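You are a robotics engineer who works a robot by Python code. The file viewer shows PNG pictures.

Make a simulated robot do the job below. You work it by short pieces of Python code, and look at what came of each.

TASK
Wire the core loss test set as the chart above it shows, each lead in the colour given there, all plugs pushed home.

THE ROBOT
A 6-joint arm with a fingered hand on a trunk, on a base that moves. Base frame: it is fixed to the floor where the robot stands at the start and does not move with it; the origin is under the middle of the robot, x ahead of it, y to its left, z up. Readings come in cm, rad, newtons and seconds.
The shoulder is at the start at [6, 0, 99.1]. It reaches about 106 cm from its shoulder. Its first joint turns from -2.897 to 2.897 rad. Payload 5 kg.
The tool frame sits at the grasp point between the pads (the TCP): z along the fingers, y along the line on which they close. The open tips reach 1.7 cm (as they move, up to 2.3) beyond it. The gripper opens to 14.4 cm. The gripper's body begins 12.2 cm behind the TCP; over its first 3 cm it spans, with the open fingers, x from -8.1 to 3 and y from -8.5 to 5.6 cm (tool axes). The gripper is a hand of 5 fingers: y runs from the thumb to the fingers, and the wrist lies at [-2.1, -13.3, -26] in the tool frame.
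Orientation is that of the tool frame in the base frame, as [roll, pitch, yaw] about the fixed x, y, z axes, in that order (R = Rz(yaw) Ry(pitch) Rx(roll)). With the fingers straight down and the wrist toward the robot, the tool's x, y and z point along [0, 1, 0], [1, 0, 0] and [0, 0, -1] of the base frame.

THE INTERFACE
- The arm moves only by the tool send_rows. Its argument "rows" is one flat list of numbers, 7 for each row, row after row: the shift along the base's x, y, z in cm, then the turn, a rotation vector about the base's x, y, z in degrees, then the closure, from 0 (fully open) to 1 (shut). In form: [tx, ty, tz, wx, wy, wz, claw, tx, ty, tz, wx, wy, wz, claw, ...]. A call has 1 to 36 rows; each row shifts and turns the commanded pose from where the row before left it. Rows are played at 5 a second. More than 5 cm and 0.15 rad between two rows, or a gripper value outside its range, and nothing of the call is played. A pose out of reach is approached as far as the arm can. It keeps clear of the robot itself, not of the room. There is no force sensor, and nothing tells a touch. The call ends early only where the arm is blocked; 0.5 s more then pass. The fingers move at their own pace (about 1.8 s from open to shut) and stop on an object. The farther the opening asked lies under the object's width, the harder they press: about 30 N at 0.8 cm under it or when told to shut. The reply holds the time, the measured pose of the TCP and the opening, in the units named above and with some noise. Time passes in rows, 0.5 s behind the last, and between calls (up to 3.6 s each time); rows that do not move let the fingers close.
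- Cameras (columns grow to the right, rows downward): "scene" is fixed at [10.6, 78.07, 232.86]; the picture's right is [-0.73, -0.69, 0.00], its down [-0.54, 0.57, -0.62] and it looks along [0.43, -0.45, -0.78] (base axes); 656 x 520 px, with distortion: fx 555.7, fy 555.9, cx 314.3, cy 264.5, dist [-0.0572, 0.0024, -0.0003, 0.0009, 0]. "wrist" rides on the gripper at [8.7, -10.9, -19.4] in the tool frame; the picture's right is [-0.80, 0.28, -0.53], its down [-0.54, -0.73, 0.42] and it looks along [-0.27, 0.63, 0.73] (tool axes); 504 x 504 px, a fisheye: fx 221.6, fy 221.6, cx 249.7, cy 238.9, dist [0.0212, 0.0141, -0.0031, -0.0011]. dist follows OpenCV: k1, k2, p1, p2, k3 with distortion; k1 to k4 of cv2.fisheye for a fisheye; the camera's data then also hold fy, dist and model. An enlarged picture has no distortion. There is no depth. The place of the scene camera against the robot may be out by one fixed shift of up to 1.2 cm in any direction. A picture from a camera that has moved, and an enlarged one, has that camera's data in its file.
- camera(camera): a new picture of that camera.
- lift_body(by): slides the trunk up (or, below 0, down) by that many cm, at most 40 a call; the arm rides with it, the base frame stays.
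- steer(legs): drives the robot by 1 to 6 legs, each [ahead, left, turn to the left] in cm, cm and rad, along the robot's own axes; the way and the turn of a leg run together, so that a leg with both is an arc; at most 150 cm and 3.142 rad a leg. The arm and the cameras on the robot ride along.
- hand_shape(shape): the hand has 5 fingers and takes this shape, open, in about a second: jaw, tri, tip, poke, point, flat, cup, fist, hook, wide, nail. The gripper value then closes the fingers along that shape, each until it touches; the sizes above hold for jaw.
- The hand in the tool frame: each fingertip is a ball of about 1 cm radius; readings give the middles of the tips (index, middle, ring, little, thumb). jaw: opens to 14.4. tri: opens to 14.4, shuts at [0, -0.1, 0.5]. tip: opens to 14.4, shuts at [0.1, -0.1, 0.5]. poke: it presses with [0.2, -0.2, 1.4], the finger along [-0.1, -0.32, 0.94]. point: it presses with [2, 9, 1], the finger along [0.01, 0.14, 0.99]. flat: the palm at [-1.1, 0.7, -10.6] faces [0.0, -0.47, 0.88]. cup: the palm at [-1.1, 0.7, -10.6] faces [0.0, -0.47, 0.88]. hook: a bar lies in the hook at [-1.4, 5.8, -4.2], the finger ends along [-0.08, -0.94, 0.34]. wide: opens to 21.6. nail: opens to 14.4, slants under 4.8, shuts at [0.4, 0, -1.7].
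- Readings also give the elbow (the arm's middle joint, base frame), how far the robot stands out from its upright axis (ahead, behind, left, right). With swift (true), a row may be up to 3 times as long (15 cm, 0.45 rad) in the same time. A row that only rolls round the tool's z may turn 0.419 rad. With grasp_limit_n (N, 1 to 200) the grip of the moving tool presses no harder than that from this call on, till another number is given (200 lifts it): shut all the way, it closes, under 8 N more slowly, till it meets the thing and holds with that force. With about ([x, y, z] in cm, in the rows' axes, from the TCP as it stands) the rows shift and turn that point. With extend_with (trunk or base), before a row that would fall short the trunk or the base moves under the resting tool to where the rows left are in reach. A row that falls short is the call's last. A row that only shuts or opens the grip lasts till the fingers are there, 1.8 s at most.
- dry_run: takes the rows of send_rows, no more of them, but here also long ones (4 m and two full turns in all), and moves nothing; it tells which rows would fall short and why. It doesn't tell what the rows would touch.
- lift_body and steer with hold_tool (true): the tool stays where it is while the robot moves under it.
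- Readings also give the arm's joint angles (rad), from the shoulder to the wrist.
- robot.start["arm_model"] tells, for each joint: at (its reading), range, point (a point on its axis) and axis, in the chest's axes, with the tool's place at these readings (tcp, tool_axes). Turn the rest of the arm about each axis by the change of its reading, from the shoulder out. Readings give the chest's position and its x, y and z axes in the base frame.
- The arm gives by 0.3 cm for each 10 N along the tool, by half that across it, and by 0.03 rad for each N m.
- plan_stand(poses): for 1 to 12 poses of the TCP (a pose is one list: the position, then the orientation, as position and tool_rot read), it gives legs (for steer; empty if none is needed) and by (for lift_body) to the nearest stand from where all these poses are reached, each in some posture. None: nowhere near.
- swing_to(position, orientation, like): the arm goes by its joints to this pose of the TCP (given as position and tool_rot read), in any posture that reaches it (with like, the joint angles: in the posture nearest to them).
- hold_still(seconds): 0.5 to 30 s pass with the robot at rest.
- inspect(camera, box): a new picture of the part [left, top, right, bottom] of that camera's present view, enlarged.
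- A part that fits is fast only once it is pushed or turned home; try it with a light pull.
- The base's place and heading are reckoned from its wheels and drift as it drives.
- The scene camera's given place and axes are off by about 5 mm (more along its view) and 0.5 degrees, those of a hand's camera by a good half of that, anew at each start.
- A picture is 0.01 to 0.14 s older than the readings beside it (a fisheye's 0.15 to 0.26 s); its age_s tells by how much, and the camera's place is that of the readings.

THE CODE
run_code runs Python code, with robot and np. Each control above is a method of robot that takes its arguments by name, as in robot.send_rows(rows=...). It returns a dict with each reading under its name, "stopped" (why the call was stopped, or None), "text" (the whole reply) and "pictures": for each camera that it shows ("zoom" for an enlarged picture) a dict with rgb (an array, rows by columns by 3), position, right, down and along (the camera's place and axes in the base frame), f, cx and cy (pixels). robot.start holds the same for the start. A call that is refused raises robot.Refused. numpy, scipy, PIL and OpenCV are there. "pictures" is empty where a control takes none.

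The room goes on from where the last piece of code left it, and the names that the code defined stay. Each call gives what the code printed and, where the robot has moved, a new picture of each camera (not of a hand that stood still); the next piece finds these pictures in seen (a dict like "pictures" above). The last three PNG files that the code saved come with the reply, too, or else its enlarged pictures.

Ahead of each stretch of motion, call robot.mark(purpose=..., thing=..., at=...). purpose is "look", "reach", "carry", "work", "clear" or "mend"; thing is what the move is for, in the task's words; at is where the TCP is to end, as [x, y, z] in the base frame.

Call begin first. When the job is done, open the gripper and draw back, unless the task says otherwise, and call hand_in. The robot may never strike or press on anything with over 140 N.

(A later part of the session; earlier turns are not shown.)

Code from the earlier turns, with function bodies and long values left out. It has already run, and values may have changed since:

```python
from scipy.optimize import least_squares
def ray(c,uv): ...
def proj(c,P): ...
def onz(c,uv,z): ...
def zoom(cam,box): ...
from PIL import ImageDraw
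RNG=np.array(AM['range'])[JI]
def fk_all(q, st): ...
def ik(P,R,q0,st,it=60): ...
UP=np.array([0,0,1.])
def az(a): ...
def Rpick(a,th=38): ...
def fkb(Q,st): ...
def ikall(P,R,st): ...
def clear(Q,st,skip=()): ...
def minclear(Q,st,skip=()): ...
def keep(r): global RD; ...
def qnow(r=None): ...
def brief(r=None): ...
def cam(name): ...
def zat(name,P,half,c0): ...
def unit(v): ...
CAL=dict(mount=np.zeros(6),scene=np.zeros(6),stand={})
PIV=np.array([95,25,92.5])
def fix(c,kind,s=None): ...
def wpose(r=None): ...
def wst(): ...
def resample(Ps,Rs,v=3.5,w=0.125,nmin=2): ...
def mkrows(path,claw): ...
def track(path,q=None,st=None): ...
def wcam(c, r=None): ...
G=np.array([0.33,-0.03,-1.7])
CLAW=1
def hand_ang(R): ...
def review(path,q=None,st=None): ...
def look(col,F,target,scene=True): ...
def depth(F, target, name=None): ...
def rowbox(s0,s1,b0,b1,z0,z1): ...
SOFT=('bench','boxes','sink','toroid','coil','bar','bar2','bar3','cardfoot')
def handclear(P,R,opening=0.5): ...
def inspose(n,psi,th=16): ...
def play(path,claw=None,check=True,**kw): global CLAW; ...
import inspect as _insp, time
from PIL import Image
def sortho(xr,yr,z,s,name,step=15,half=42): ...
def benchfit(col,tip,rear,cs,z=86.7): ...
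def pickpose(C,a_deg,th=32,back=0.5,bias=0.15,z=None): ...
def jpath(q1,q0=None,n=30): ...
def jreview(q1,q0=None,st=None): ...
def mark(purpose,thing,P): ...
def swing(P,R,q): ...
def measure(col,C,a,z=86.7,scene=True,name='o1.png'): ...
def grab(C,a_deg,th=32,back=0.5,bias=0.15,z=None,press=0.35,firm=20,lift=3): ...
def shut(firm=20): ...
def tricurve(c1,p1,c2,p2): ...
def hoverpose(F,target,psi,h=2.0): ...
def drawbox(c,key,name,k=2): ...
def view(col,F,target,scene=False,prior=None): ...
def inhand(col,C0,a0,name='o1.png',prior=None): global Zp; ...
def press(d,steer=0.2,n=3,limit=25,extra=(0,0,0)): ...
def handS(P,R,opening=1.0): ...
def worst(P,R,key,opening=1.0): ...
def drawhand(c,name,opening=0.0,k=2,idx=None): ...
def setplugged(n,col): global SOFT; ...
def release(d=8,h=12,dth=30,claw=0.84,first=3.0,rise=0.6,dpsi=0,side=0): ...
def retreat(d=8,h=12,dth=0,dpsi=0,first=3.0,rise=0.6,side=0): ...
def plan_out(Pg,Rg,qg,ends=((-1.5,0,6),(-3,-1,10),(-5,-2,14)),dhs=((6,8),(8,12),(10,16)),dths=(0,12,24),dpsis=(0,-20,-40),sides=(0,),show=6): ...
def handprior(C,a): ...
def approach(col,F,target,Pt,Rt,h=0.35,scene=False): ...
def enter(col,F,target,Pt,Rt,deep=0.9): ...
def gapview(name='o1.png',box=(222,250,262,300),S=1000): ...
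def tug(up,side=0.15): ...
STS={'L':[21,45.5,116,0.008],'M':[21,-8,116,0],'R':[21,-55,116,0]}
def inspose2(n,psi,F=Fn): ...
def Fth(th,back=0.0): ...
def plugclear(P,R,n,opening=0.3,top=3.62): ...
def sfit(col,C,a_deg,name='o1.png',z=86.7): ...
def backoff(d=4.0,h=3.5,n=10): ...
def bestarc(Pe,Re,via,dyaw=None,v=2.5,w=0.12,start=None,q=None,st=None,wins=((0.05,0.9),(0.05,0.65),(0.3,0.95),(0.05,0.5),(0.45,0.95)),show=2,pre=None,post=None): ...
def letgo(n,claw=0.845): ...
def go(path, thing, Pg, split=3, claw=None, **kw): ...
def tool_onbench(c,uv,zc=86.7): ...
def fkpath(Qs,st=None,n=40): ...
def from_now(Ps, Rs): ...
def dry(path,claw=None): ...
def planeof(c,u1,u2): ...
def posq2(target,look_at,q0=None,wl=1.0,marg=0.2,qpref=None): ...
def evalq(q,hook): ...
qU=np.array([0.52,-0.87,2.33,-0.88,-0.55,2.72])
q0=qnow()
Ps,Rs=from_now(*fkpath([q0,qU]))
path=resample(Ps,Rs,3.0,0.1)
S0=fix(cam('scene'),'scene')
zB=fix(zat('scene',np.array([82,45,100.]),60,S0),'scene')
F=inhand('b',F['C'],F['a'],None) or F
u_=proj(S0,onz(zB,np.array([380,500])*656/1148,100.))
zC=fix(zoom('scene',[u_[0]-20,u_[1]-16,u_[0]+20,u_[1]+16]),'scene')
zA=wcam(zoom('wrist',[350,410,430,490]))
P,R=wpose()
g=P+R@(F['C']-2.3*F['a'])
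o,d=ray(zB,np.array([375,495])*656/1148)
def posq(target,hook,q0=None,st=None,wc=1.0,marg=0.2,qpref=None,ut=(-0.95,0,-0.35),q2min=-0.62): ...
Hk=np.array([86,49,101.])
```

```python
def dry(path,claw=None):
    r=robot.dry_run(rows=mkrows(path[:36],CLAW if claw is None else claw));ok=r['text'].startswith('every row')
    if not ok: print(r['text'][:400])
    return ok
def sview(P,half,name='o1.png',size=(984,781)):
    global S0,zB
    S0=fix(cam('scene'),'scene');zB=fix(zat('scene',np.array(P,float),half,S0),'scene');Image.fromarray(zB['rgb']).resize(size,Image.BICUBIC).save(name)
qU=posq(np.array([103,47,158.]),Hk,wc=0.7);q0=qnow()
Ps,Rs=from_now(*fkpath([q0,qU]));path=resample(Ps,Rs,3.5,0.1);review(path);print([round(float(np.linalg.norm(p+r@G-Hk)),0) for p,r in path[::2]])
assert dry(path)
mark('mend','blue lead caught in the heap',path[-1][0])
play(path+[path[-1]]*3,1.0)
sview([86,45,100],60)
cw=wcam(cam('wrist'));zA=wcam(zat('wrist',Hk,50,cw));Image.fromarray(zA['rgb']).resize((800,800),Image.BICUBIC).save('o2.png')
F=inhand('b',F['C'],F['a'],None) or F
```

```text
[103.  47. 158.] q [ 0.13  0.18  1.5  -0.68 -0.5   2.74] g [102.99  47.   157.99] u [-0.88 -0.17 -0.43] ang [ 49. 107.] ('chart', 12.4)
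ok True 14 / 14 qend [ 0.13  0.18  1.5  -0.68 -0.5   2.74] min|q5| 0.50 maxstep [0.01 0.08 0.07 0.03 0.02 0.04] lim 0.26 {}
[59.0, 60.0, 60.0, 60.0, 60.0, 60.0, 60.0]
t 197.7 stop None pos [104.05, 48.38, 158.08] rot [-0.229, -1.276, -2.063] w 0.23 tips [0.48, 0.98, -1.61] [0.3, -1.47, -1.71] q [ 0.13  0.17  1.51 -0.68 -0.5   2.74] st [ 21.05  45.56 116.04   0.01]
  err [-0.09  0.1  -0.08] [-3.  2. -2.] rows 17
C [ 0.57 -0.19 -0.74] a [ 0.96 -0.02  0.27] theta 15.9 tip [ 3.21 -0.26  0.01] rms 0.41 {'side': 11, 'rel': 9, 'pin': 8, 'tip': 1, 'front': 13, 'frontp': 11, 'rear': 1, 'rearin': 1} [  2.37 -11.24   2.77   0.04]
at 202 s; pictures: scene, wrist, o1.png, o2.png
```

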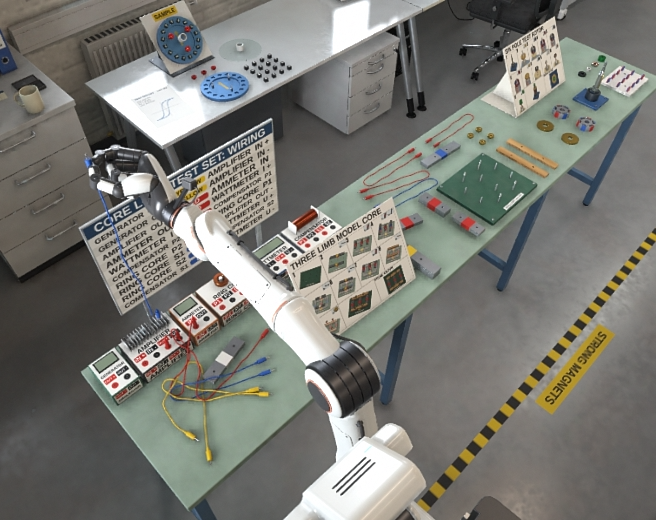

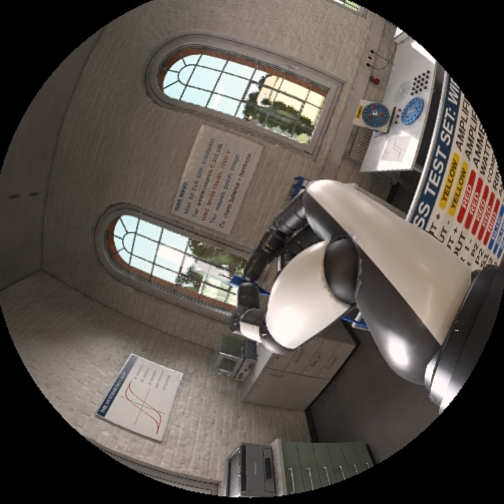

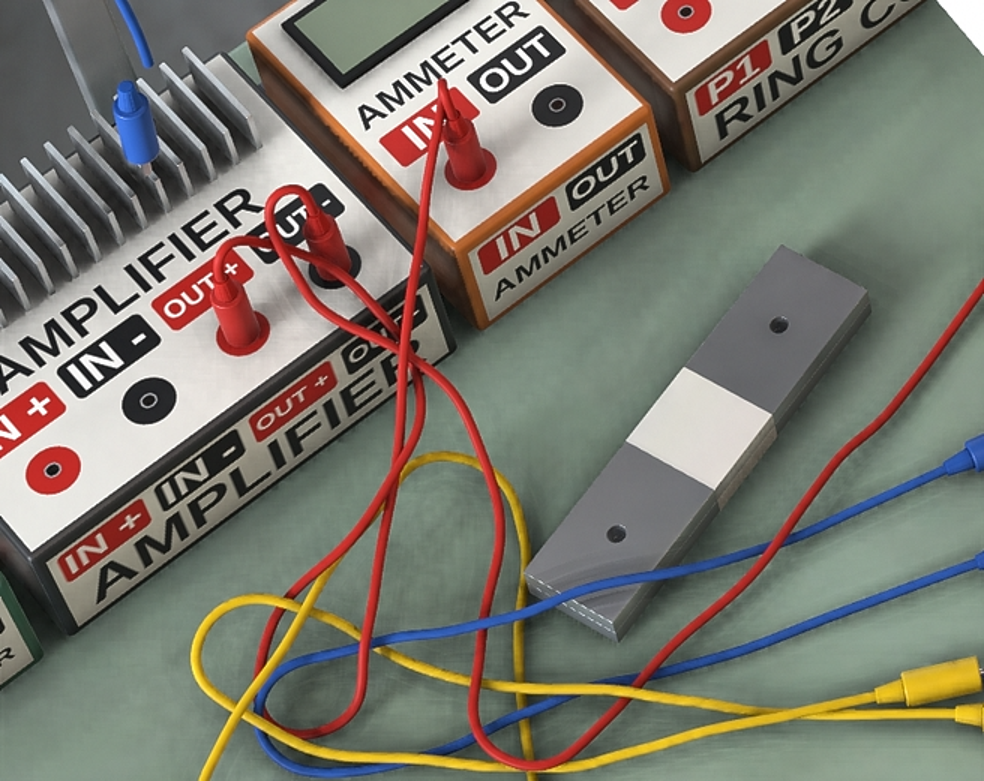

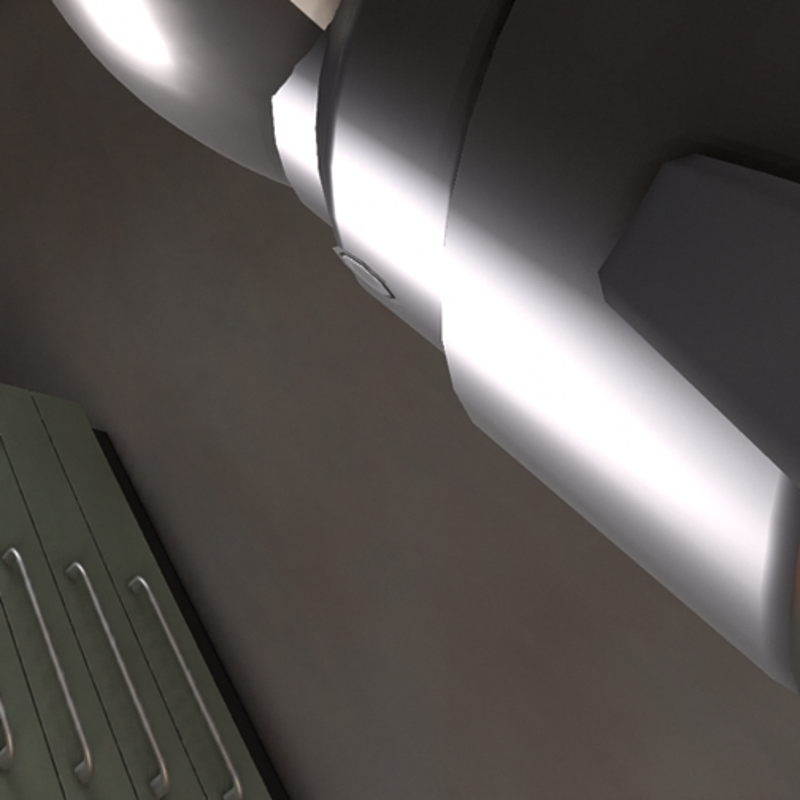

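```python
sortho((56,104),(8,72),86.5,18,'o1.png');
sview([103,48,100],30,'o2.png',(656,521))
P,R=wpose();g=P+R@(F['C']-2.3*F['a']);print(g)
```

```text
[103.29  47.92 156.13]
at 220 s; pictures: o1.png, o2.png
```

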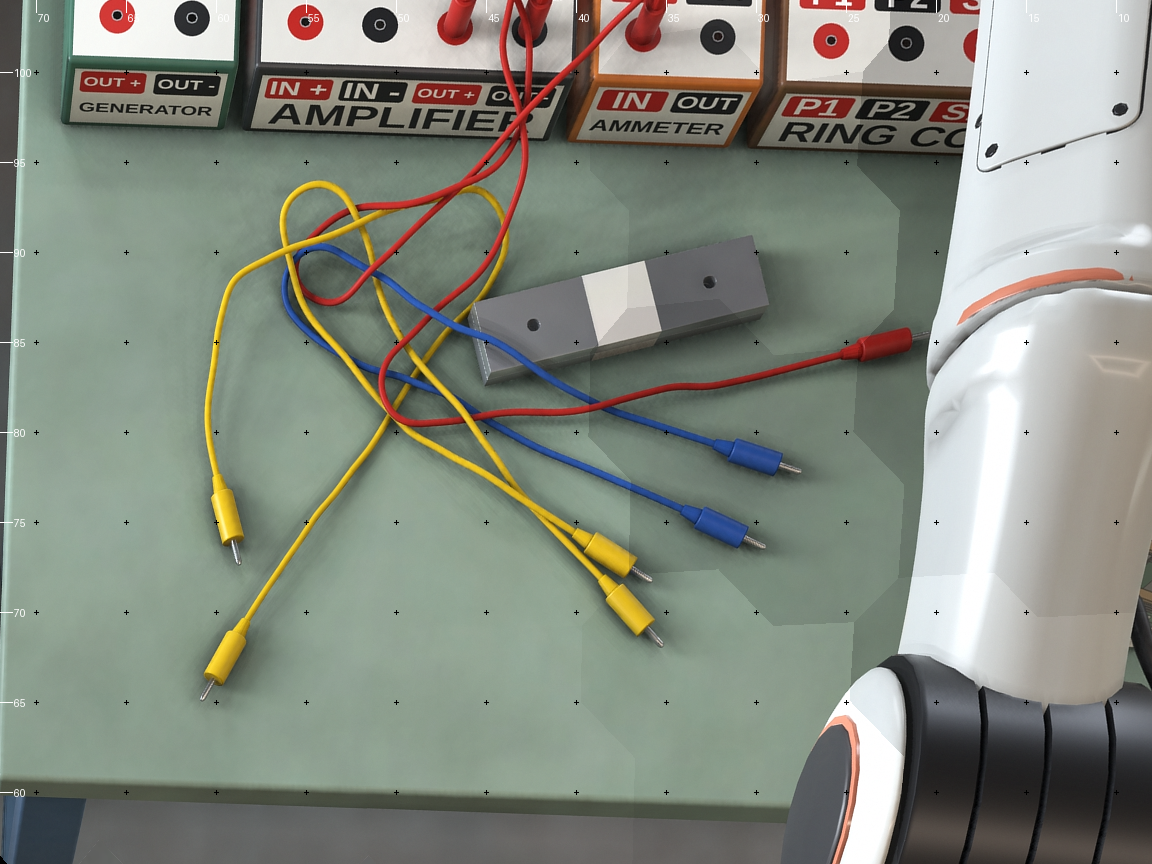

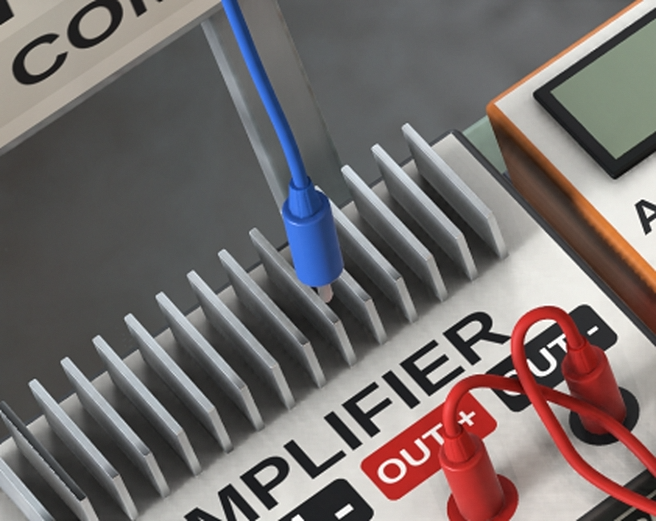

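```python
def pickable(C,a_,sts=('L','M')):
    P,R=pickpose(np.array([C[0],C[1],86.7]),a_);o,_=handclear(P,R,1.0);m=min(v for k,v in o.items() if k not in('bench',));s=''
    for k in sts:
        st=STS[k] if isinstance(k,str) else k;cs_=[minclear(q[None],st,SOFT)[1] for q in ikall(P,R,st) if abs(q[4])>0.25];s+=' %s'%(('%.0f'%min(9,max(cs_))) if cs_ else '-')
    return '%d:h%.0f%s'%(a_,min(m,9),s)
for C_ in ((68,26),(66,30),(70,23),(66,36),(66,42)):
    print(C_,' | '.join(pickable(C_,a_) for a_ in (90,120,140,160,180,210,240,270)))
for psi in (105,110,115,120,125):
  for th in (12,18,28):
    P,R=hoverpose(Fth(th,0.3),'RS2',psi,-1.39);o,_=handclear(P,R,0.6);print(psi,th,{k:round(float(v),1) for k,v in o.items() if v<3},[(minclear(q[None],wst(),SOFT),q.round(1).tolist()) for q in ikall(P,R,wst())])
```

```text
(68, 26) 90:h-1 -1 -1 | 120:h-2 -2 -2 | 140:h-2 -2 -2 | 160:h-4 -5 -5 | 180:h-2 -4 -5 | 210:h2 2 -1 | 240:h6 6 6 | 270:h9 - 9
(66, 30) 90:h3 3 3 | 120:h2 2 2 | 140:h1 2 2 | 160:h-1 -3 -3 | 180:h1 -4 -4 | 210:h7 6 3 | 240:h9 9 9 | 270:h9 - 9
(70, 23) 90:h-2 -2 -2 | 120:h-2 -2 -2 | 140:h-4 -4 -4 | 160:h-3 -5 -5 | 180:h-0 -5 -5 | 210:h-0 -0 -4 | 240:h3 3 3 | 270:h7 - 7
(66, 36) 90:h8 8 8 | 120:h8 8 8 | 140:h4 3 3 | 160:h4 -2 -1 | 180:h5 1 2 | 210:h6 9 8 | 240:h8 9 - | 270:h9 - -
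(66, 42) 90:h9 9 9 | 120:h8 9 9 | 140:h6 5 5 | 160:h4 4 3 | 180:h4 7 7 | 210:h5 9 9 | 240:h8 9 - | 270:h8 - -
105 12 {'boxes': 0.9, 'bench': 1.5, 'bar': 1.0, 'toroid': 0.5} [(('chart', 8.4), [0.2, 0.9, 1.8, 0.9, -1.1, -1.4])]
105 18 {'boxes': 1.0, 'bar': 2.3, 'toroid': 0.6} [(('chart', 8.3), [0.2, 0.8, 1.8, 0.8, -1.0, -1.4]), (('chart', 8.3), [0.2, 0.8, 1.8, -2.8, 1.0, 1.2])]
105 28 {'boxes': 1.0, 'toroid': 0.8} [(('chart', 8.0), [0.2, 0.8, 1.8, 0.8, -0.7, -1.4]), (('chart', 8.0), [0.2, 0.8, 1.8, -2.7, 0.7, 1.3])]
110 12 {'boxes': 0.9, 'bench': 1.5, 'bar': 2.6, 'toroid': 1.0} [(('chart', 8.8), [0.2, 0.9, 1.8, 0.7, -1.1, -1.3])]
110 18 {'boxes': 1.0, 'toroid': 1.1} [(('chart', 8.7), [0.2, 0.8, 1.8, 0.7, -1.0, -1.3])]
110 28 {'boxes': 1.0, 'toroid': 1.2} [(('chart', 8.4), [0.3, 0.7, 1.8, 0.6, -0.7, -1.3])]
115 12 {'boxes': 0.9, 'bench': 1.5, 'toroid': 1.6} [(('card', 9.2), [0.3, 0.8, 1.8, 0.6, -1.1, -1.2])]
115 18 {'boxes': 1.0, 'toroid': 1.6} [(('card', 8.6), [0.3, 0.8, 1.8, 0.5, -1.0, -1.2])]
115 28 {'boxes': 1.0, 'toroid': 1.7} [(('card', 7.3), [0.3, 0.7, 1.8, 0.4, -0.7, -1.2])]
120 12 {'boxes': 0.9, 'bench': 1.5, 'toroid': 2.1} [(('card', 7.4), [0.3, 0.8, 1.9, 0.4, -1.1, -1.2])]
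120 18 {'boxes': 1.0, 'toroid': 2.1} [(('card', 7.1), [0.3, 0.8, 1.9, 0.3, -1.0, -1.1])]
120 28 {'boxes': 1.0, 'toroid': 2.2} [(('card', 6.0), [0.4, 0.7, 1.8, 0.2, -0.7, -1.1])]
125 12 {'boxes': 0.9, 'bench': 1.5, 'toroid': 2.7} [(('card', 5.9), [0.4, 0.8, 1.9, 0.2, -1.1, -1.1]), (('card', 6.1), [0.4, 0.8, 1.9, 2.8, 1.1, 1.4])]
125 18 {'boxes': 1.0, 'toroid': 2.7} [(('card', 5.6), [0.4, 0.8, 1.9, 0.1, -1.0, -1.1]), (('card', 5.7), [0.4, 0.8, 1.9, 2.8, 1.0, 1.6])]
125 28 {'boxes': 1.0, 'toroid': 2.7} [(('card', 4.8), [0.4, 0.7, 1.8, -0.0, -0.7, -0.9]), (('card', 4.6), [0.4, 0.7, 1.8, 2.7, 0.7, 1.8])]
at 220 s; pictures: none, as the robot has not moved
```

```python
from scipy.interpolate import BSpline,CubicSpline
def fitpath(way,qend=None,q0=None,st=None,nk=7,n=36,wpos=0.6,hardc=5.0,softc=2.5,q5min=0.5,q2min=-0.58,anchor=None,wu=0.0,wsm=6.0,init=None,tail=3):
    # the pinch point runs through the way points; the hand's attitude is free in between, and the joints move smoothly
    st=st or wst();q0=qnow() if q0 is None else np.array(q0);p,r,*_=fk_all(q0,st);W=[p+r@G]+[np.array(w,float) for w in way]
    if qend is not None: p,r,*_=fk_all(qend,st);W.append(p+r@G)
    W=np.array(W);s=np.r_[0,np.cumsum(np.linalg.norm(np.diff(W,axis=0),axis=1)**0.75)];s/=s[-1];t=np.linspace(0,1,n);X=CubicSpline(s,W,bc_type='natural')(t)
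    kn=np.r_[[0]*3,np.linspace(0,1,nk-2),[1]*3];B=BSpline.design_matrix(np.clip(t,0,1-1e-9),kn,3).toarray();sg=np.sign(q0[4]);free=nk-1-(qend is not None)
    def ctrl(x): c=np.vstack([q0,x.reshape(-1,6)]);return np.vstack([c,qend]) if qend is not None else c
    fade=np.clip(np.minimum(np.arange(n),(n-1-np.arange(n)) if qend is not None else n)/tail/2,0,1)
    def res(x):
        Q=B@ctrl(x);p,r,*_=fkb(Q,st);g=p+r@G;c=clear(Q,st)
        o=[(wpos*(g-X)).ravel(),wsm*(np.diff(Q,axis=0)*[1,1,1,.8,.8,.6]).ravel(),4*wsm*np.diff(Q,2,axis=0).ravel(),10*np.maximum(0,q5min-sg*Q[:,4])*fade,20*np.maximum(0,q2min-Q[:,1]),20*np.maximum(0,np.maximum(RNG[:,0]+0.15-Q,Q-RNG[:,1]+0.15)).max(1)*fade]
        o+=[np.maximum(0,(softc if k in SOFT else hardc)*fade-v)*fade*1.5 for k,v in c.items()]
        if anchor is not None: u=np.einsum('nji,nj->ni',r,np.array(anchor)-g);u/=np.linalg.norm(u,axis=1)[:,None];o.append(wu*np.maximum(0,-0.35-u[:,2])*fade)
        return np.concatenate(o)
    qe=q0 if qend is None else np.array(qend);x0=(np.linspace(q0,qe,nk) if init is None else np.array(init))[1:1+free].ravel()
    f=least_squares(res,x0,max_nfev=40);t2=np.linspace(0,1-1e-9,70);Q=BSpline.design_matrix(t2,kn,3).toarray()@ctrl(f.x);p,r,*_=fkb(Q,st)
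    Qn=B@ctrl(f.x);pn,rn,*_=fkb(Qn,st);print('cost %.1f'%f.cost,'pos err %.1f'%np.linalg.norm(pn+rn@G-X,axis=1).max())
    return list(p),list(r),Q
def showpath(path,step=4):
    Q,ok=track(path)
    for (p,r),q in list(zip(path,Q))[::step]: print((p+r@G).round(0),np.round(hand_ang(r)),q.round(2))
o,d=ray(zB,(326,297));k_=((g-o)[:2]@d[:2])/(d[:2]@d[:2]);print('hanging tip',o+k_*d)
F['tip']=F['C']+2.746*F['a']
Pe,Re=hoverpose(F,'RS2',116,3.0);qe,ok=ik(Pe,Re,[0.3,0.8,1.8,0.5,-1.0,-1.2],wst());print(qe,ok);ge=Pe+Re@G
t0=time.time();Ps,Rs,Q=fitpath([[90,54,162],[67,52,152],[70,46,135],[80,33,116],[93,21,104]],qe,nk=9,n=48);print(time.time()-t0)
path=resample(*from_now(Ps,Rs),3.5,0.125);review(path);showpath(path)
```

```text
hanging tip [103.4   48.25  97.94]
[ 0.3   0.72  1.88  0.47 -0.97 -1.23] True
cost 10.0 pos err 0.5
5.839316368103027
ok True 48 / 48 qend [ 0.3   0.72  1.88  0.47 -0.97 -1.23] min|q5| 0.51 maxstep [0.05 0.06 0.08 0.14 0.07 0.16] lim 0.15 {'card': 6.4, 'boxes': 5.2, 'bench': 6.7, 'bar': 7.0, 'toroid': 4.3}
[103.  47. 158.] [ 49. 106.] [ 0.14  0.16  1.52 -0.68 -0.51  2.73]
[ 98.  51. 161.] [55. 95.] [ 0.17  0.09  1.55 -0.79 -0.72  2.57]
[ 92.  54. 161.] [66. 82.] [ 0.22  0.01  1.58 -0.91 -0.93  2.41]
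[ 85.  55. 161.] [90. 66.] [ 0.29 -0.1   1.62 -1.02 -1.16  2.26]
[ 77.  54. 160.] [134.   7.] [ 0.39 -0.26  1.7  -1.11 -1.4   2.1 ]
[ 69.  53. 155.] [163. -40.] [ 0.5  -0.43  1.82 -1.19 -1.64  1.89]
[ 67.  49. 144.] [175. -49.] [ 0.61 -0.49  2.04 -1.21 -1.79  1.5 ]
[ 71.  45. 133.] [176. -55.] [ 0.67 -0.33  2.25 -1.11 -1.77  1.06]
[ 75.  39. 123.] [169. -63.] [ 0.72 -0.1   2.39 -0.92 -1.68  0.6 ]
[ 81.  32. 115.] [156. -67.] [ 0.67  0.14  2.41 -0.63 -1.54  0.12]
[ 88.  25. 108.] [141. -71.] [ 0.53  0.37  2.29 -0.25 -1.34 -0.39]
[ 96.  19. 101.] [123. -74.] [ 0.35  0.62  2.02  0.25 -1.08 -0.98]
at 220 s; pictures: none, as the robot has not moved
```

```python
for a_,th in ((90,-60),(110,-60),(130,-60),(150,-60),(110,-30),(130,-30),(150,-30)):
    R=Rpick(a_,th);hang=np.array([65,50.]);el=np.radians(th-16);g=np.r_[hang+(2.3*np.cos(el)+2+2*abs(np.sin(el)))*az(a_)[:2],86.1+58.2-(5+7*abs(np.sin(el)))]
    print(a_,th,g,[q.round(2).tolist() for q in ikall(g-R@G,R,wst())],' back18:',[q.round(2).tolist() for q in ikall(g-R@G,R,np.array(wst())-[18,0,0,0]) if q[4]<0])
```

```text
90 -60 [ 65.    54.5  132.51] [[-0.86, -0.2, 1.98, 2.65, -1.98, -1.91], [-0.86, -0.2, 1.98, -1.79, 1.98, -0.06]]  back18: [[-0.59, 0.19, 1.56, 2.46, -1.66, -2.19]]
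110 -60 [ 63.46  54.23 132.51] [[-0.92, -0.47, 2.2, 2.46, -1.65, -2.22], [-0.92, -0.47, 2.2, -1.68, 1.65, -0.07]]  back18: [[-0.57, -0.08, 1.87, 2.26, -1.22, -2.46]]
130 -60 [ 62.11  53.44 132.51] [[-0.87, -0.78, 2.38, 2.38, -1.26, -2.67], [-0.87, -0.78, 2.38, -1.46, 1.26, -0.22]]  back18: [[-0.44, -0.32, 2.09, 2.2, -0.71, -2.88]]
150 -60 [ 61.11  52.25 132.51] [[-0.45, -1.04, 2.48, -0.62, 0.71, -0.94]]  back18: []
110 -30 [ 63.28  54.73 134.26] [[-0.6, -0.56, 2.02, -1.02, 1.37, -0.21]]  back18: []
130 -30 [ 61.76  53.86 134.26] [[-0.38, -0.71, 2.1, -0.55, 1.14, -0.74]]  back18: []
150 -30 [ 60.64  52.52 134.26] [[-0.02, -0.75, 2.12, -2.44, -1.22, 2.21], [-0.02, -0.75, 2.12, 0.02, 1.22, -1.6]]  back18: [[-0.01, -0.24, 1.78, -2.45, -1.04, 2.06]]
at 220 s; pictures: none, as the robot has not moved
```

```python
def simhold(P,R,q,st0,st1,n=12):
    out=[];cl=99
    for t in np.linspace(0,1,n):
        st=np.array(st0)*(1-t)+np.array(st1)*t;q,ok=ik(P,R,q,st)
        if not ok: print('fails at',t);break
        out.append(q);cl=min(cl,minclear(q[None],st,SOFT)[1])
    out=np.array(out);print(out[::2].round(2),'min|q5| %.2f'%np.abs(out[:,4]).min(),'clear',cl);return out[-1]
stM=[21,-5,116,0.008]
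P,R=wpose();qM=simhold(P,R,qnow(),wst(),stM)
for psi in (112,118):
    P_,R_=hoverpose(F,'RS2',psi,-1.39);print(psi,[(minclear(q[None],stM,SOFT),q.round(2).tolist()) for q in ikall(P_,R_,stM)])
for psi in (205,215,225):
    P_,R_=hoverpose(Fth(27,.3),'CS2',psi,-1.39);print(psi,[(minclear(q[None],stM,SOFT),q.round(2).tolist()) for q in ikall(P_,R_,stM)])
P_,R_=pickpose(np.array([66,49,86.7]),135);print([(minclear(q[None],stM,SOFT),q.round(2).tolist()) for q in ikall(P_,R_,stM)])
```

```text
[[ 0.13  0.17  1.51 -0.68 -0.5   2.74]
 [-0.05  0.16  1.53 -0.31 -0.38  2.3 ]
 [-0.22  0.2   1.48  0.25 -0.34  1.72]
 [-0.39  0.28  1.37  0.77 -0.39  1.22]
 [-0.53  0.42  1.18  1.14 -0.48  0.88]
 [-0.65  0.61  0.89  1.45 -0.57  0.58]] min|q5| 0.34 clear 12.5
112 [(('chart', 8.9), [-0.64, 1.03, 1.39, 1.78, -1.36, -1.72]), (('chart', 8.9), [-0.64, 1.03, 1.39, -2.13, 1.36, 0.65])]
118 [(('card', 7.6), [-0.62, 0.98, 1.51, 1.63, -1.29, -1.66]), (('card', 8.6), [-0.62, 0.98, 1.51, -2.23, 1.29, 0.76])]
205 [(('card', 4.3), [0.59, 1.05, 1.21, -1.42, -1.74, 0.14]), (('card', 4.3), [0.59, 1.05, 1.21, 0.66, 1.74, 2.21])]
215 [(('card', 4.0), [0.58, 1.19, 0.94, -1.4, -1.99, 0.32]), (('card', 4.0), [0.58, 1.19, 0.94, 0.44, 1.99, 2.15])]
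225 [(('card', 2.9), [0.57, 1.41, 0.51, -1.23, -2.35, 0.65]), (('card', 2.9), [0.57, 1.41, 0.51, 0.17, 2.35, 2.05])]
[(('card', 11.2), [-0.68, 0.75, 1.82, -1.2, -0.59, 1.76]), (('card', 11.3), [-0.68, 0.75, 1.82, 1.63, 0.59, -1.69])]
at 220 s; pictures: none, as the robot has not moved
```

```python
mark('carry','blue lead to RING CORE S2',Pe)
keep(robot.steer(legs=[[-0.5,-53,0]],hold_tool=True));brief();print(RD['robot x, y, heading'])
STAND=2;CAL['stand'][2]=np.zeros(6)
sview([103,48,100],30,'o2.png',(656,521))
F=inhand('b',F['C'],F['a'],None) or F
```

```text
t 231.0 stop None pos [103.52, 49.32, 158.07] rot [-0.233, -1.275, -2.052] w 0.23 tips [0.48, 0.98, -1.61] [0.3, -1.47, -1.71] q [-0.73  0.93  0.34  1.86 -0.64  0.13] st [ 20.67  -6.99 116.11   0.01]
[20.47, -7.31, 0.011]
C [ 0.59 -0.21 -0.72] a [ 0.96 -0.03  0.29] theta 16.6 tip [ 3.22 -0.28  0.06] rms 0.40 {'side': 10, 'rel': 9, 'pin': 13, 'tip': 1, 'front': 13, 'frontp': 11, 'rear': 1, 'rearin': 1} [  2.01 -11.56   2.72   0.08]
at 231 s; pictures: scene, wrist, o2.png
```

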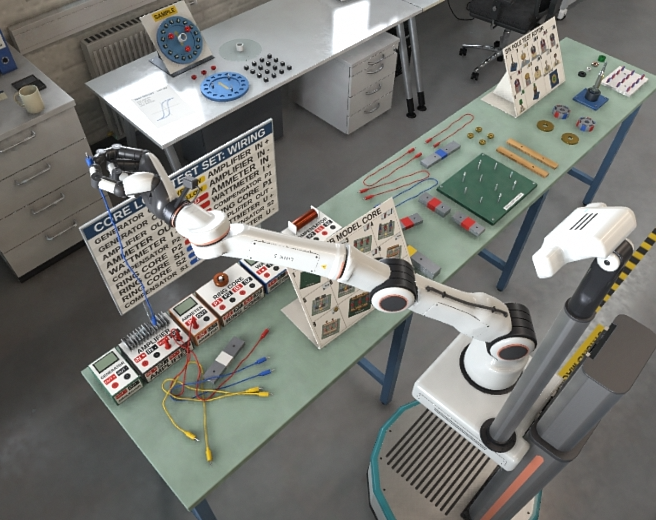

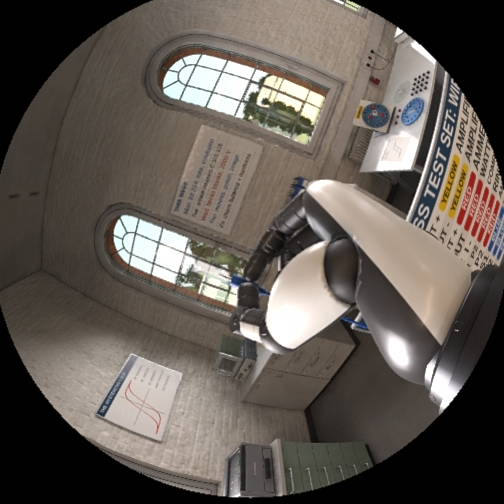

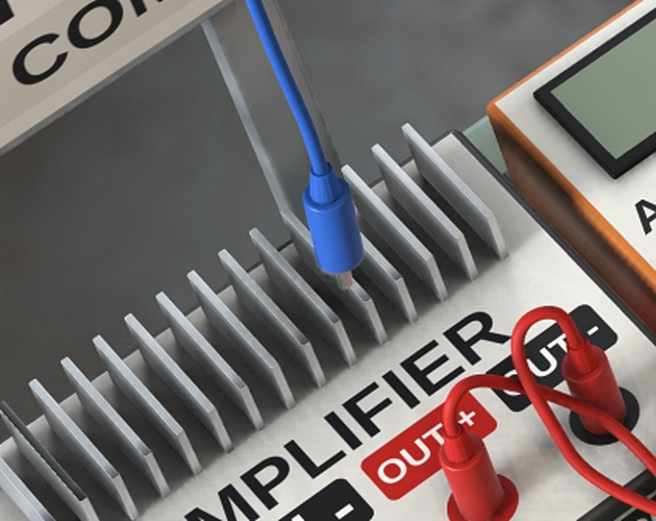

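```python
P,R=wpose();Cw=P+R@F['C'];aw=R@F['a'];S0=fix(cam('scene'),'scene');zs=fix(zat('scene',Cw,30,S0),'scene')
I=Image.fromarray(zs['rgb']).resize((1312,1042),Image.BICUBIC);D=ImageDraw.Draw(I)
for X in (Cw+2.746*aw,Cw+1.356*aw,Cw-2.256*aw): u,v=2*proj(zs,X);D.line([u-8,v,u+8,v],fill='lime');D.line([u,v-8,u,v+8],fill='lime');print(u,v)
I.save('o1.png')
```

```text
567.7555084658816 292.836108641151
615.1573064767545 411.36821814297537
734.229648326459 709.118439759691
at 231 s; pictures: o1.png
```

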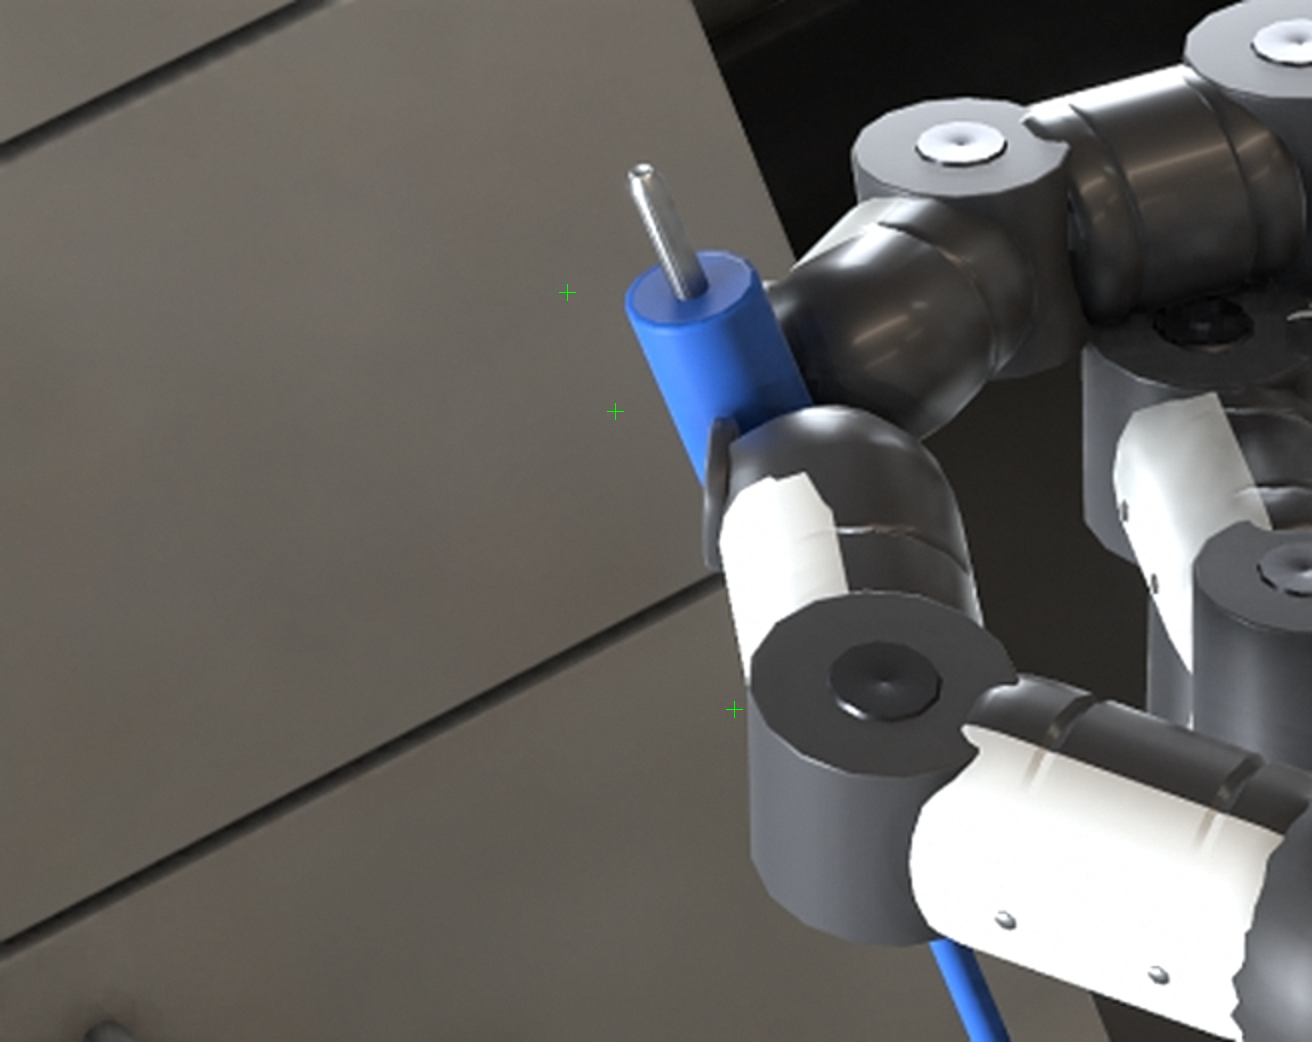

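```python
X=Cw+1.356*aw;d_=onz(zs,(690/2,290/2),X[2])-X;print(d_,PIV);CAL['stand'][2][:2]=d_[:2]
F['tip']=F['C']+2.746*F['a']
Pe,Re=hoverpose(F,'RS2',115,3.5);qe,ok=ik(Pe,Re,[-0.62,0.98,1.51,1.63,-1.29,-1.66],wst());print(qe,ok);ge=Pe+Re@G
Ps,Rs,Q=fitpath([[90,54,161],[70,53,153],[65,50,143],[70,44,128],[81,33,113],[93,21,104]],qe,nk=10,n=48)
path=resample(*from_now(Ps,Rs),3.2,0.125);review(path)
def hangpt(p,r,a,L=58.2):
    aw=r@a;rear=p+r@(F['C']-2.3*a);el=np.arcsin(aw[2]);h=unit(-aw*[1,1,0]) if el>-1.2 else unit(r[:,2]*[1,1,0]);t=(np.pi/2-el)/np.pi
    return rear+h*(4.5*t)+UP*(-L+9*t*t)
for p,r in path[::3]: print((p+r@G).round(0),np.round(hand_ang(r)),hangpt(p,r,F['a']).round(0))
```

```text
[ 1.03 -1.43  0.  ] [95.  25.  92.5]
[-0.68  0.93  1.43  1.8  -1.33 -1.79] True
cost 4.3 pos err 0.3
ok True 43 / 43 qend [-0.68  0.93  1.43  1.8  -1.33 -1.79] min|q5| 0.64 maxstep [0.04 0.05 0.06 0.05 0.07 0.08] lim 0.36 {'card': 8.0, 'boxes': 5.7, 'bench': 7.5, 'bar': 7.4, 'toroid': 4.8}
[103.  47. 158.] [ 50. 106.] [103.  48.  98.]
[ 96.  51. 160.] [50. 98.] [ 97.  52. 100.]
[ 88.  54. 160.] [51. 86.] [ 89.  54. 100.]
[ 80.  55. 159.] [54. 73.] [80. 53. 99.]
[ 73.  54. 155.] [60. 57.] [73. 51. 96.]
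[ 67.  52. 149.] [71. 39.] [67. 49. 91.]
[ 65.  50. 142.] [84. 16.] [65. 46. 85.]
[ 67.  47. 134.] [94. -9.] [67. 42. 79.]
[ 71.  43. 127.] [102. -28.] [70. 38. 73.]
[ 75.  40. 120.] [107. -41.] [74. 34. 68.]
[ 79.  35. 115.] [109. -50.] [78. 30. 64.]
[ 85.  29. 110.] [110. -58.] [87. 25. 60.]
[ 90.  24. 106.] [111. -64.] [92. 19. 57.]
[ 95.  19. 102.] [113. -71.] [97. 14. 54.]
[98. 17. 99.] [115. -73.] [100.  12.  51.]
at 231 s; pictures: none, as the robot has not moved
```

```python
Ps,Rs,Q=fitpath([[90,57,162],[70,57,153],[65.5,54,143],[70,47,128],[81,34,113],[93,21,104]],qe,nk=10,n=48)
Ps,Rs=from_now(Ps,Rs);k_=next(i for i,(p,r) in enumerate(zip(Ps,Rs)) if hangpt(p,r,F['a'])[2]<89.5)
path=resample(Ps[:k_+1],Rs[:k_+1],3.0,0.125);review(path);print(hangpt(*path[-1],F['a']));Q_lay=Q[k_:]
assert dry(path);play(path+[path[-1]]*3,1.0)
P,R=wpose();hp=hangpt(P,R,F['a']);sview(hp,45,'o1.png');print(hp,proj(zB,hp)*1.5)
```

```text
cost 4.7 pos err 0.5
ok True 20 / 20 qend [-1.28  0.3   1.18  2.31 -1.26 -0.96] min|q5| 0.60 maxstep [0.04 0.05 0.06 0.04 0.06 0.08] lim 0.35 {}
[66.35 51.9  88.56]
t 236.5 stop None pos [66.1, 57.12, 144.99] rot [2.554, -0.513, 1.678] w 0.0 tips [1.02, 0.51, -1.75] [0.19, -0.89, -1.84] q [-1.28  0.29  1.18  2.31 -1.26 -0.96] st [ 20.66  -7.06 116.01   0.01]
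  err [ 0.04 -0.12 -0.05] [-0.  1.  0.] rows 23
[66.39 51.78 88.51] [488.99 389.95]
at 236 s; pictures: scene, wrist, o1.png
```

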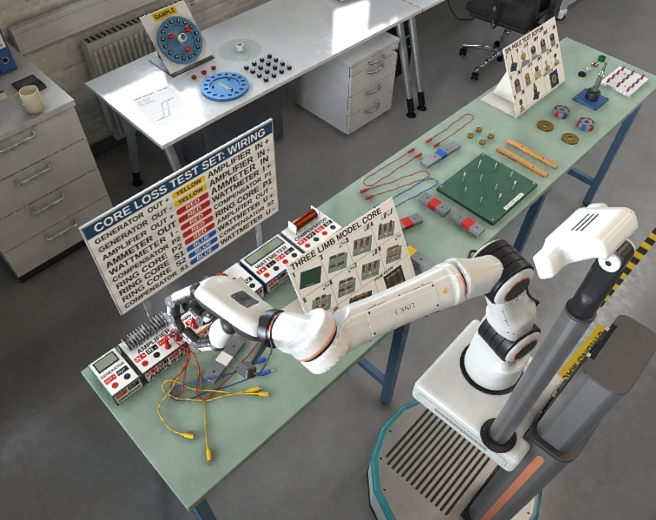

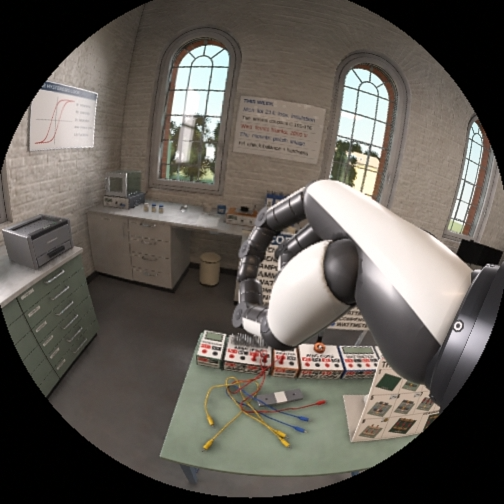

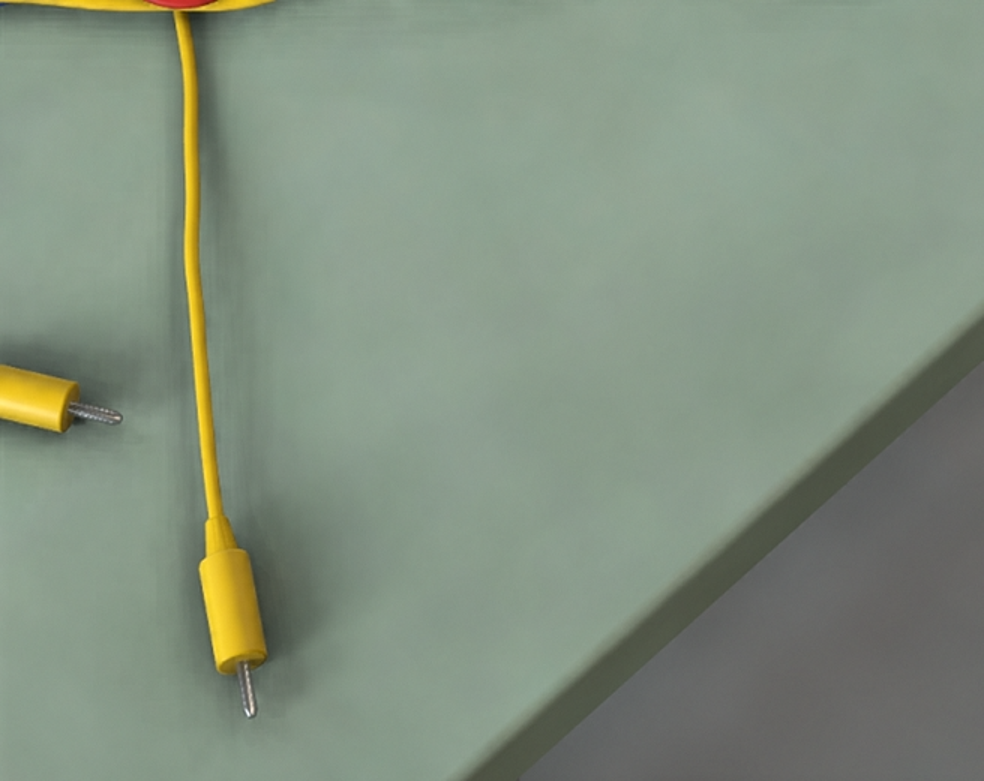

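```python
Image.fromarray(zoom('scene',[70,250,270,410])['rgb']).resize((1312,1042),Image.BICUBIC).save('o1.png')
Image.fromarray(zoom('wrist',[170,300,350,480])['rgb']).resize((1008,1008),Image.BICUBIC).save('o2.png')
Image.fromarray(zoom('wrist',[200,310,290,400])['rgb']).resize((1008,1008),Image.BICUBIC).save('o3.png')
```

```text
at 236 s; pictures: o1.png, o2.png, o3.png
```

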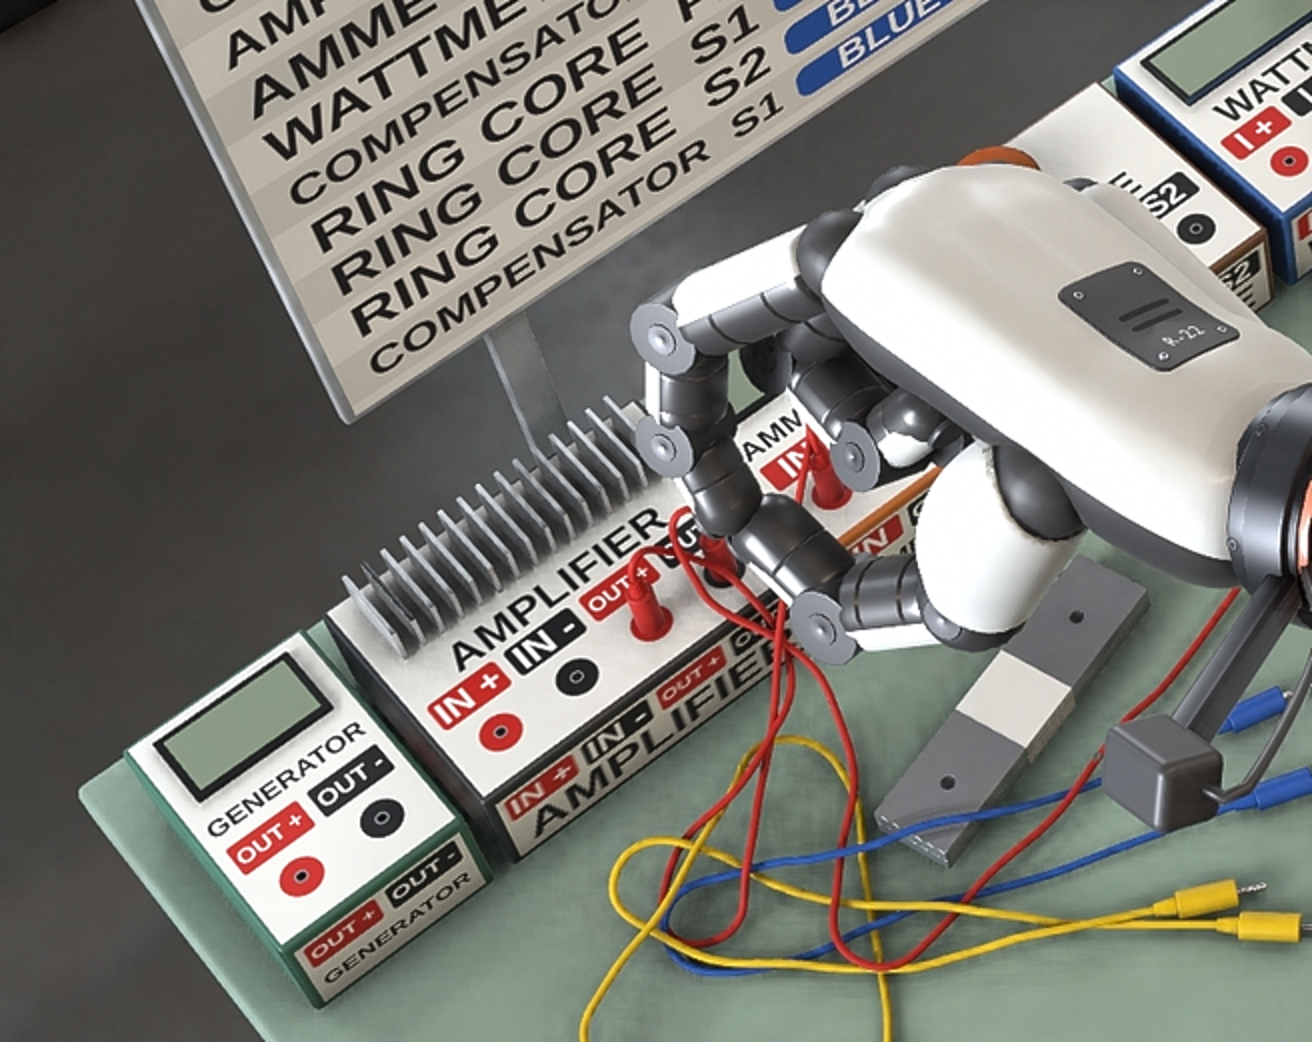

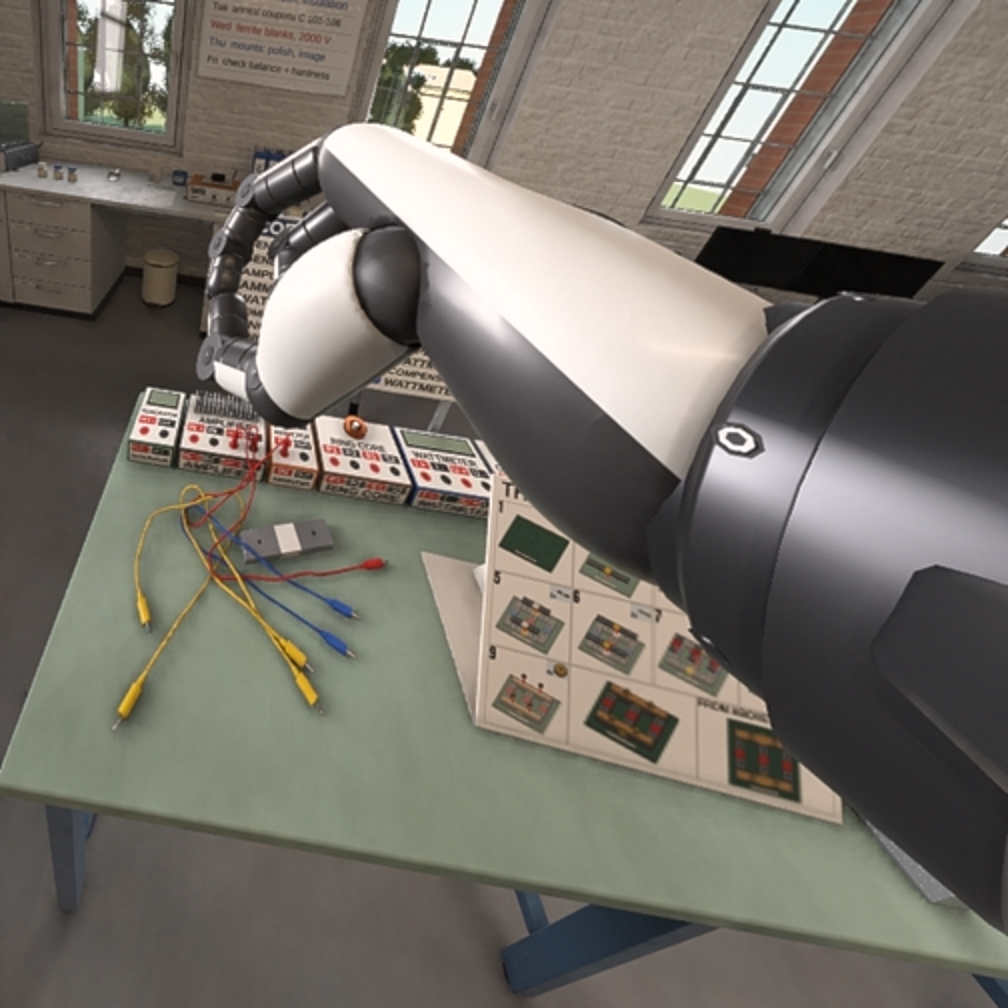

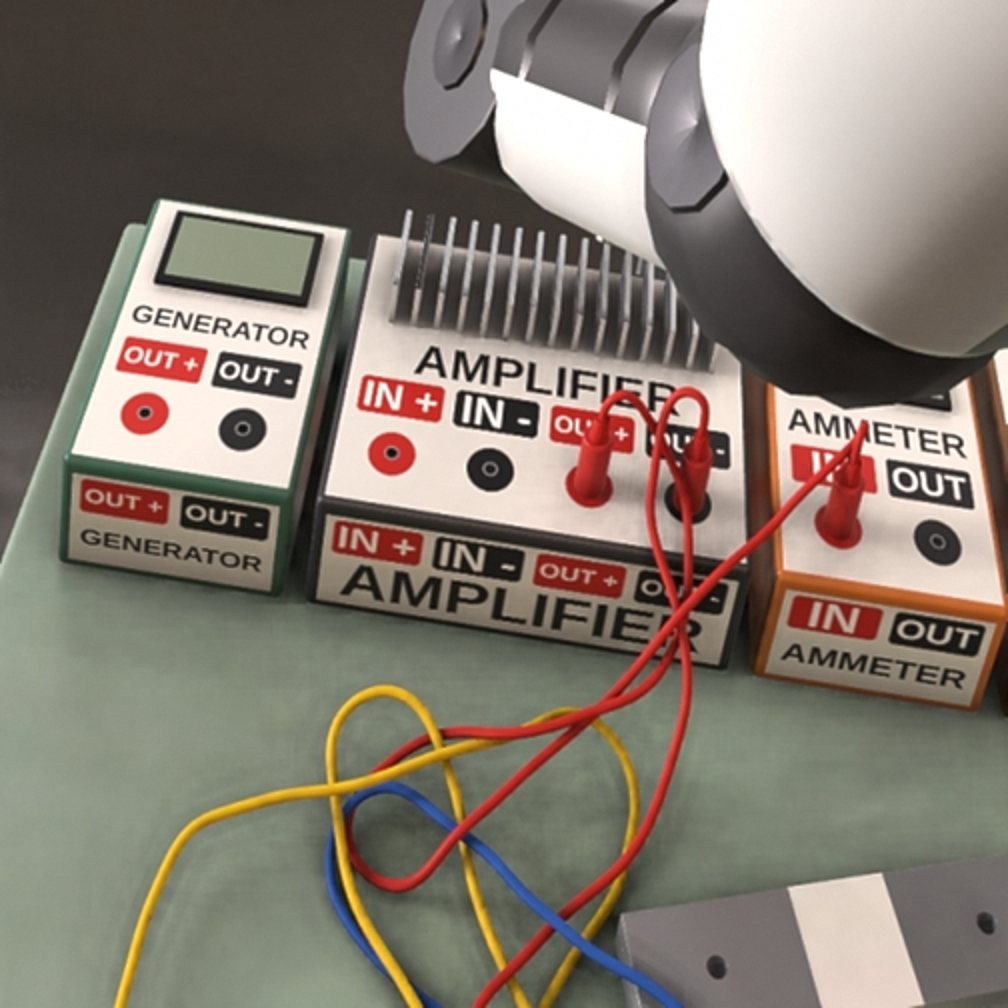

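```python
Image.fromarray(zoom('scene',[0,260,330,520])['rgb']).resize((1312,1042),Image.BICUBIC).save('o1.png')
Image.fromarray(zoom('scene',[170,330,410,520])['rgb']).resize((1312,1042),Image.BICUBIC).save('o2.png')
Image.fromarray(zoom('wrist',[110,330,290,504])['rgb']).resize((1008,1008),Image.BICUBIC).save('o3.png')
```

```text
at 236 s; pictures: o1.png, o2.png, o3.png
```

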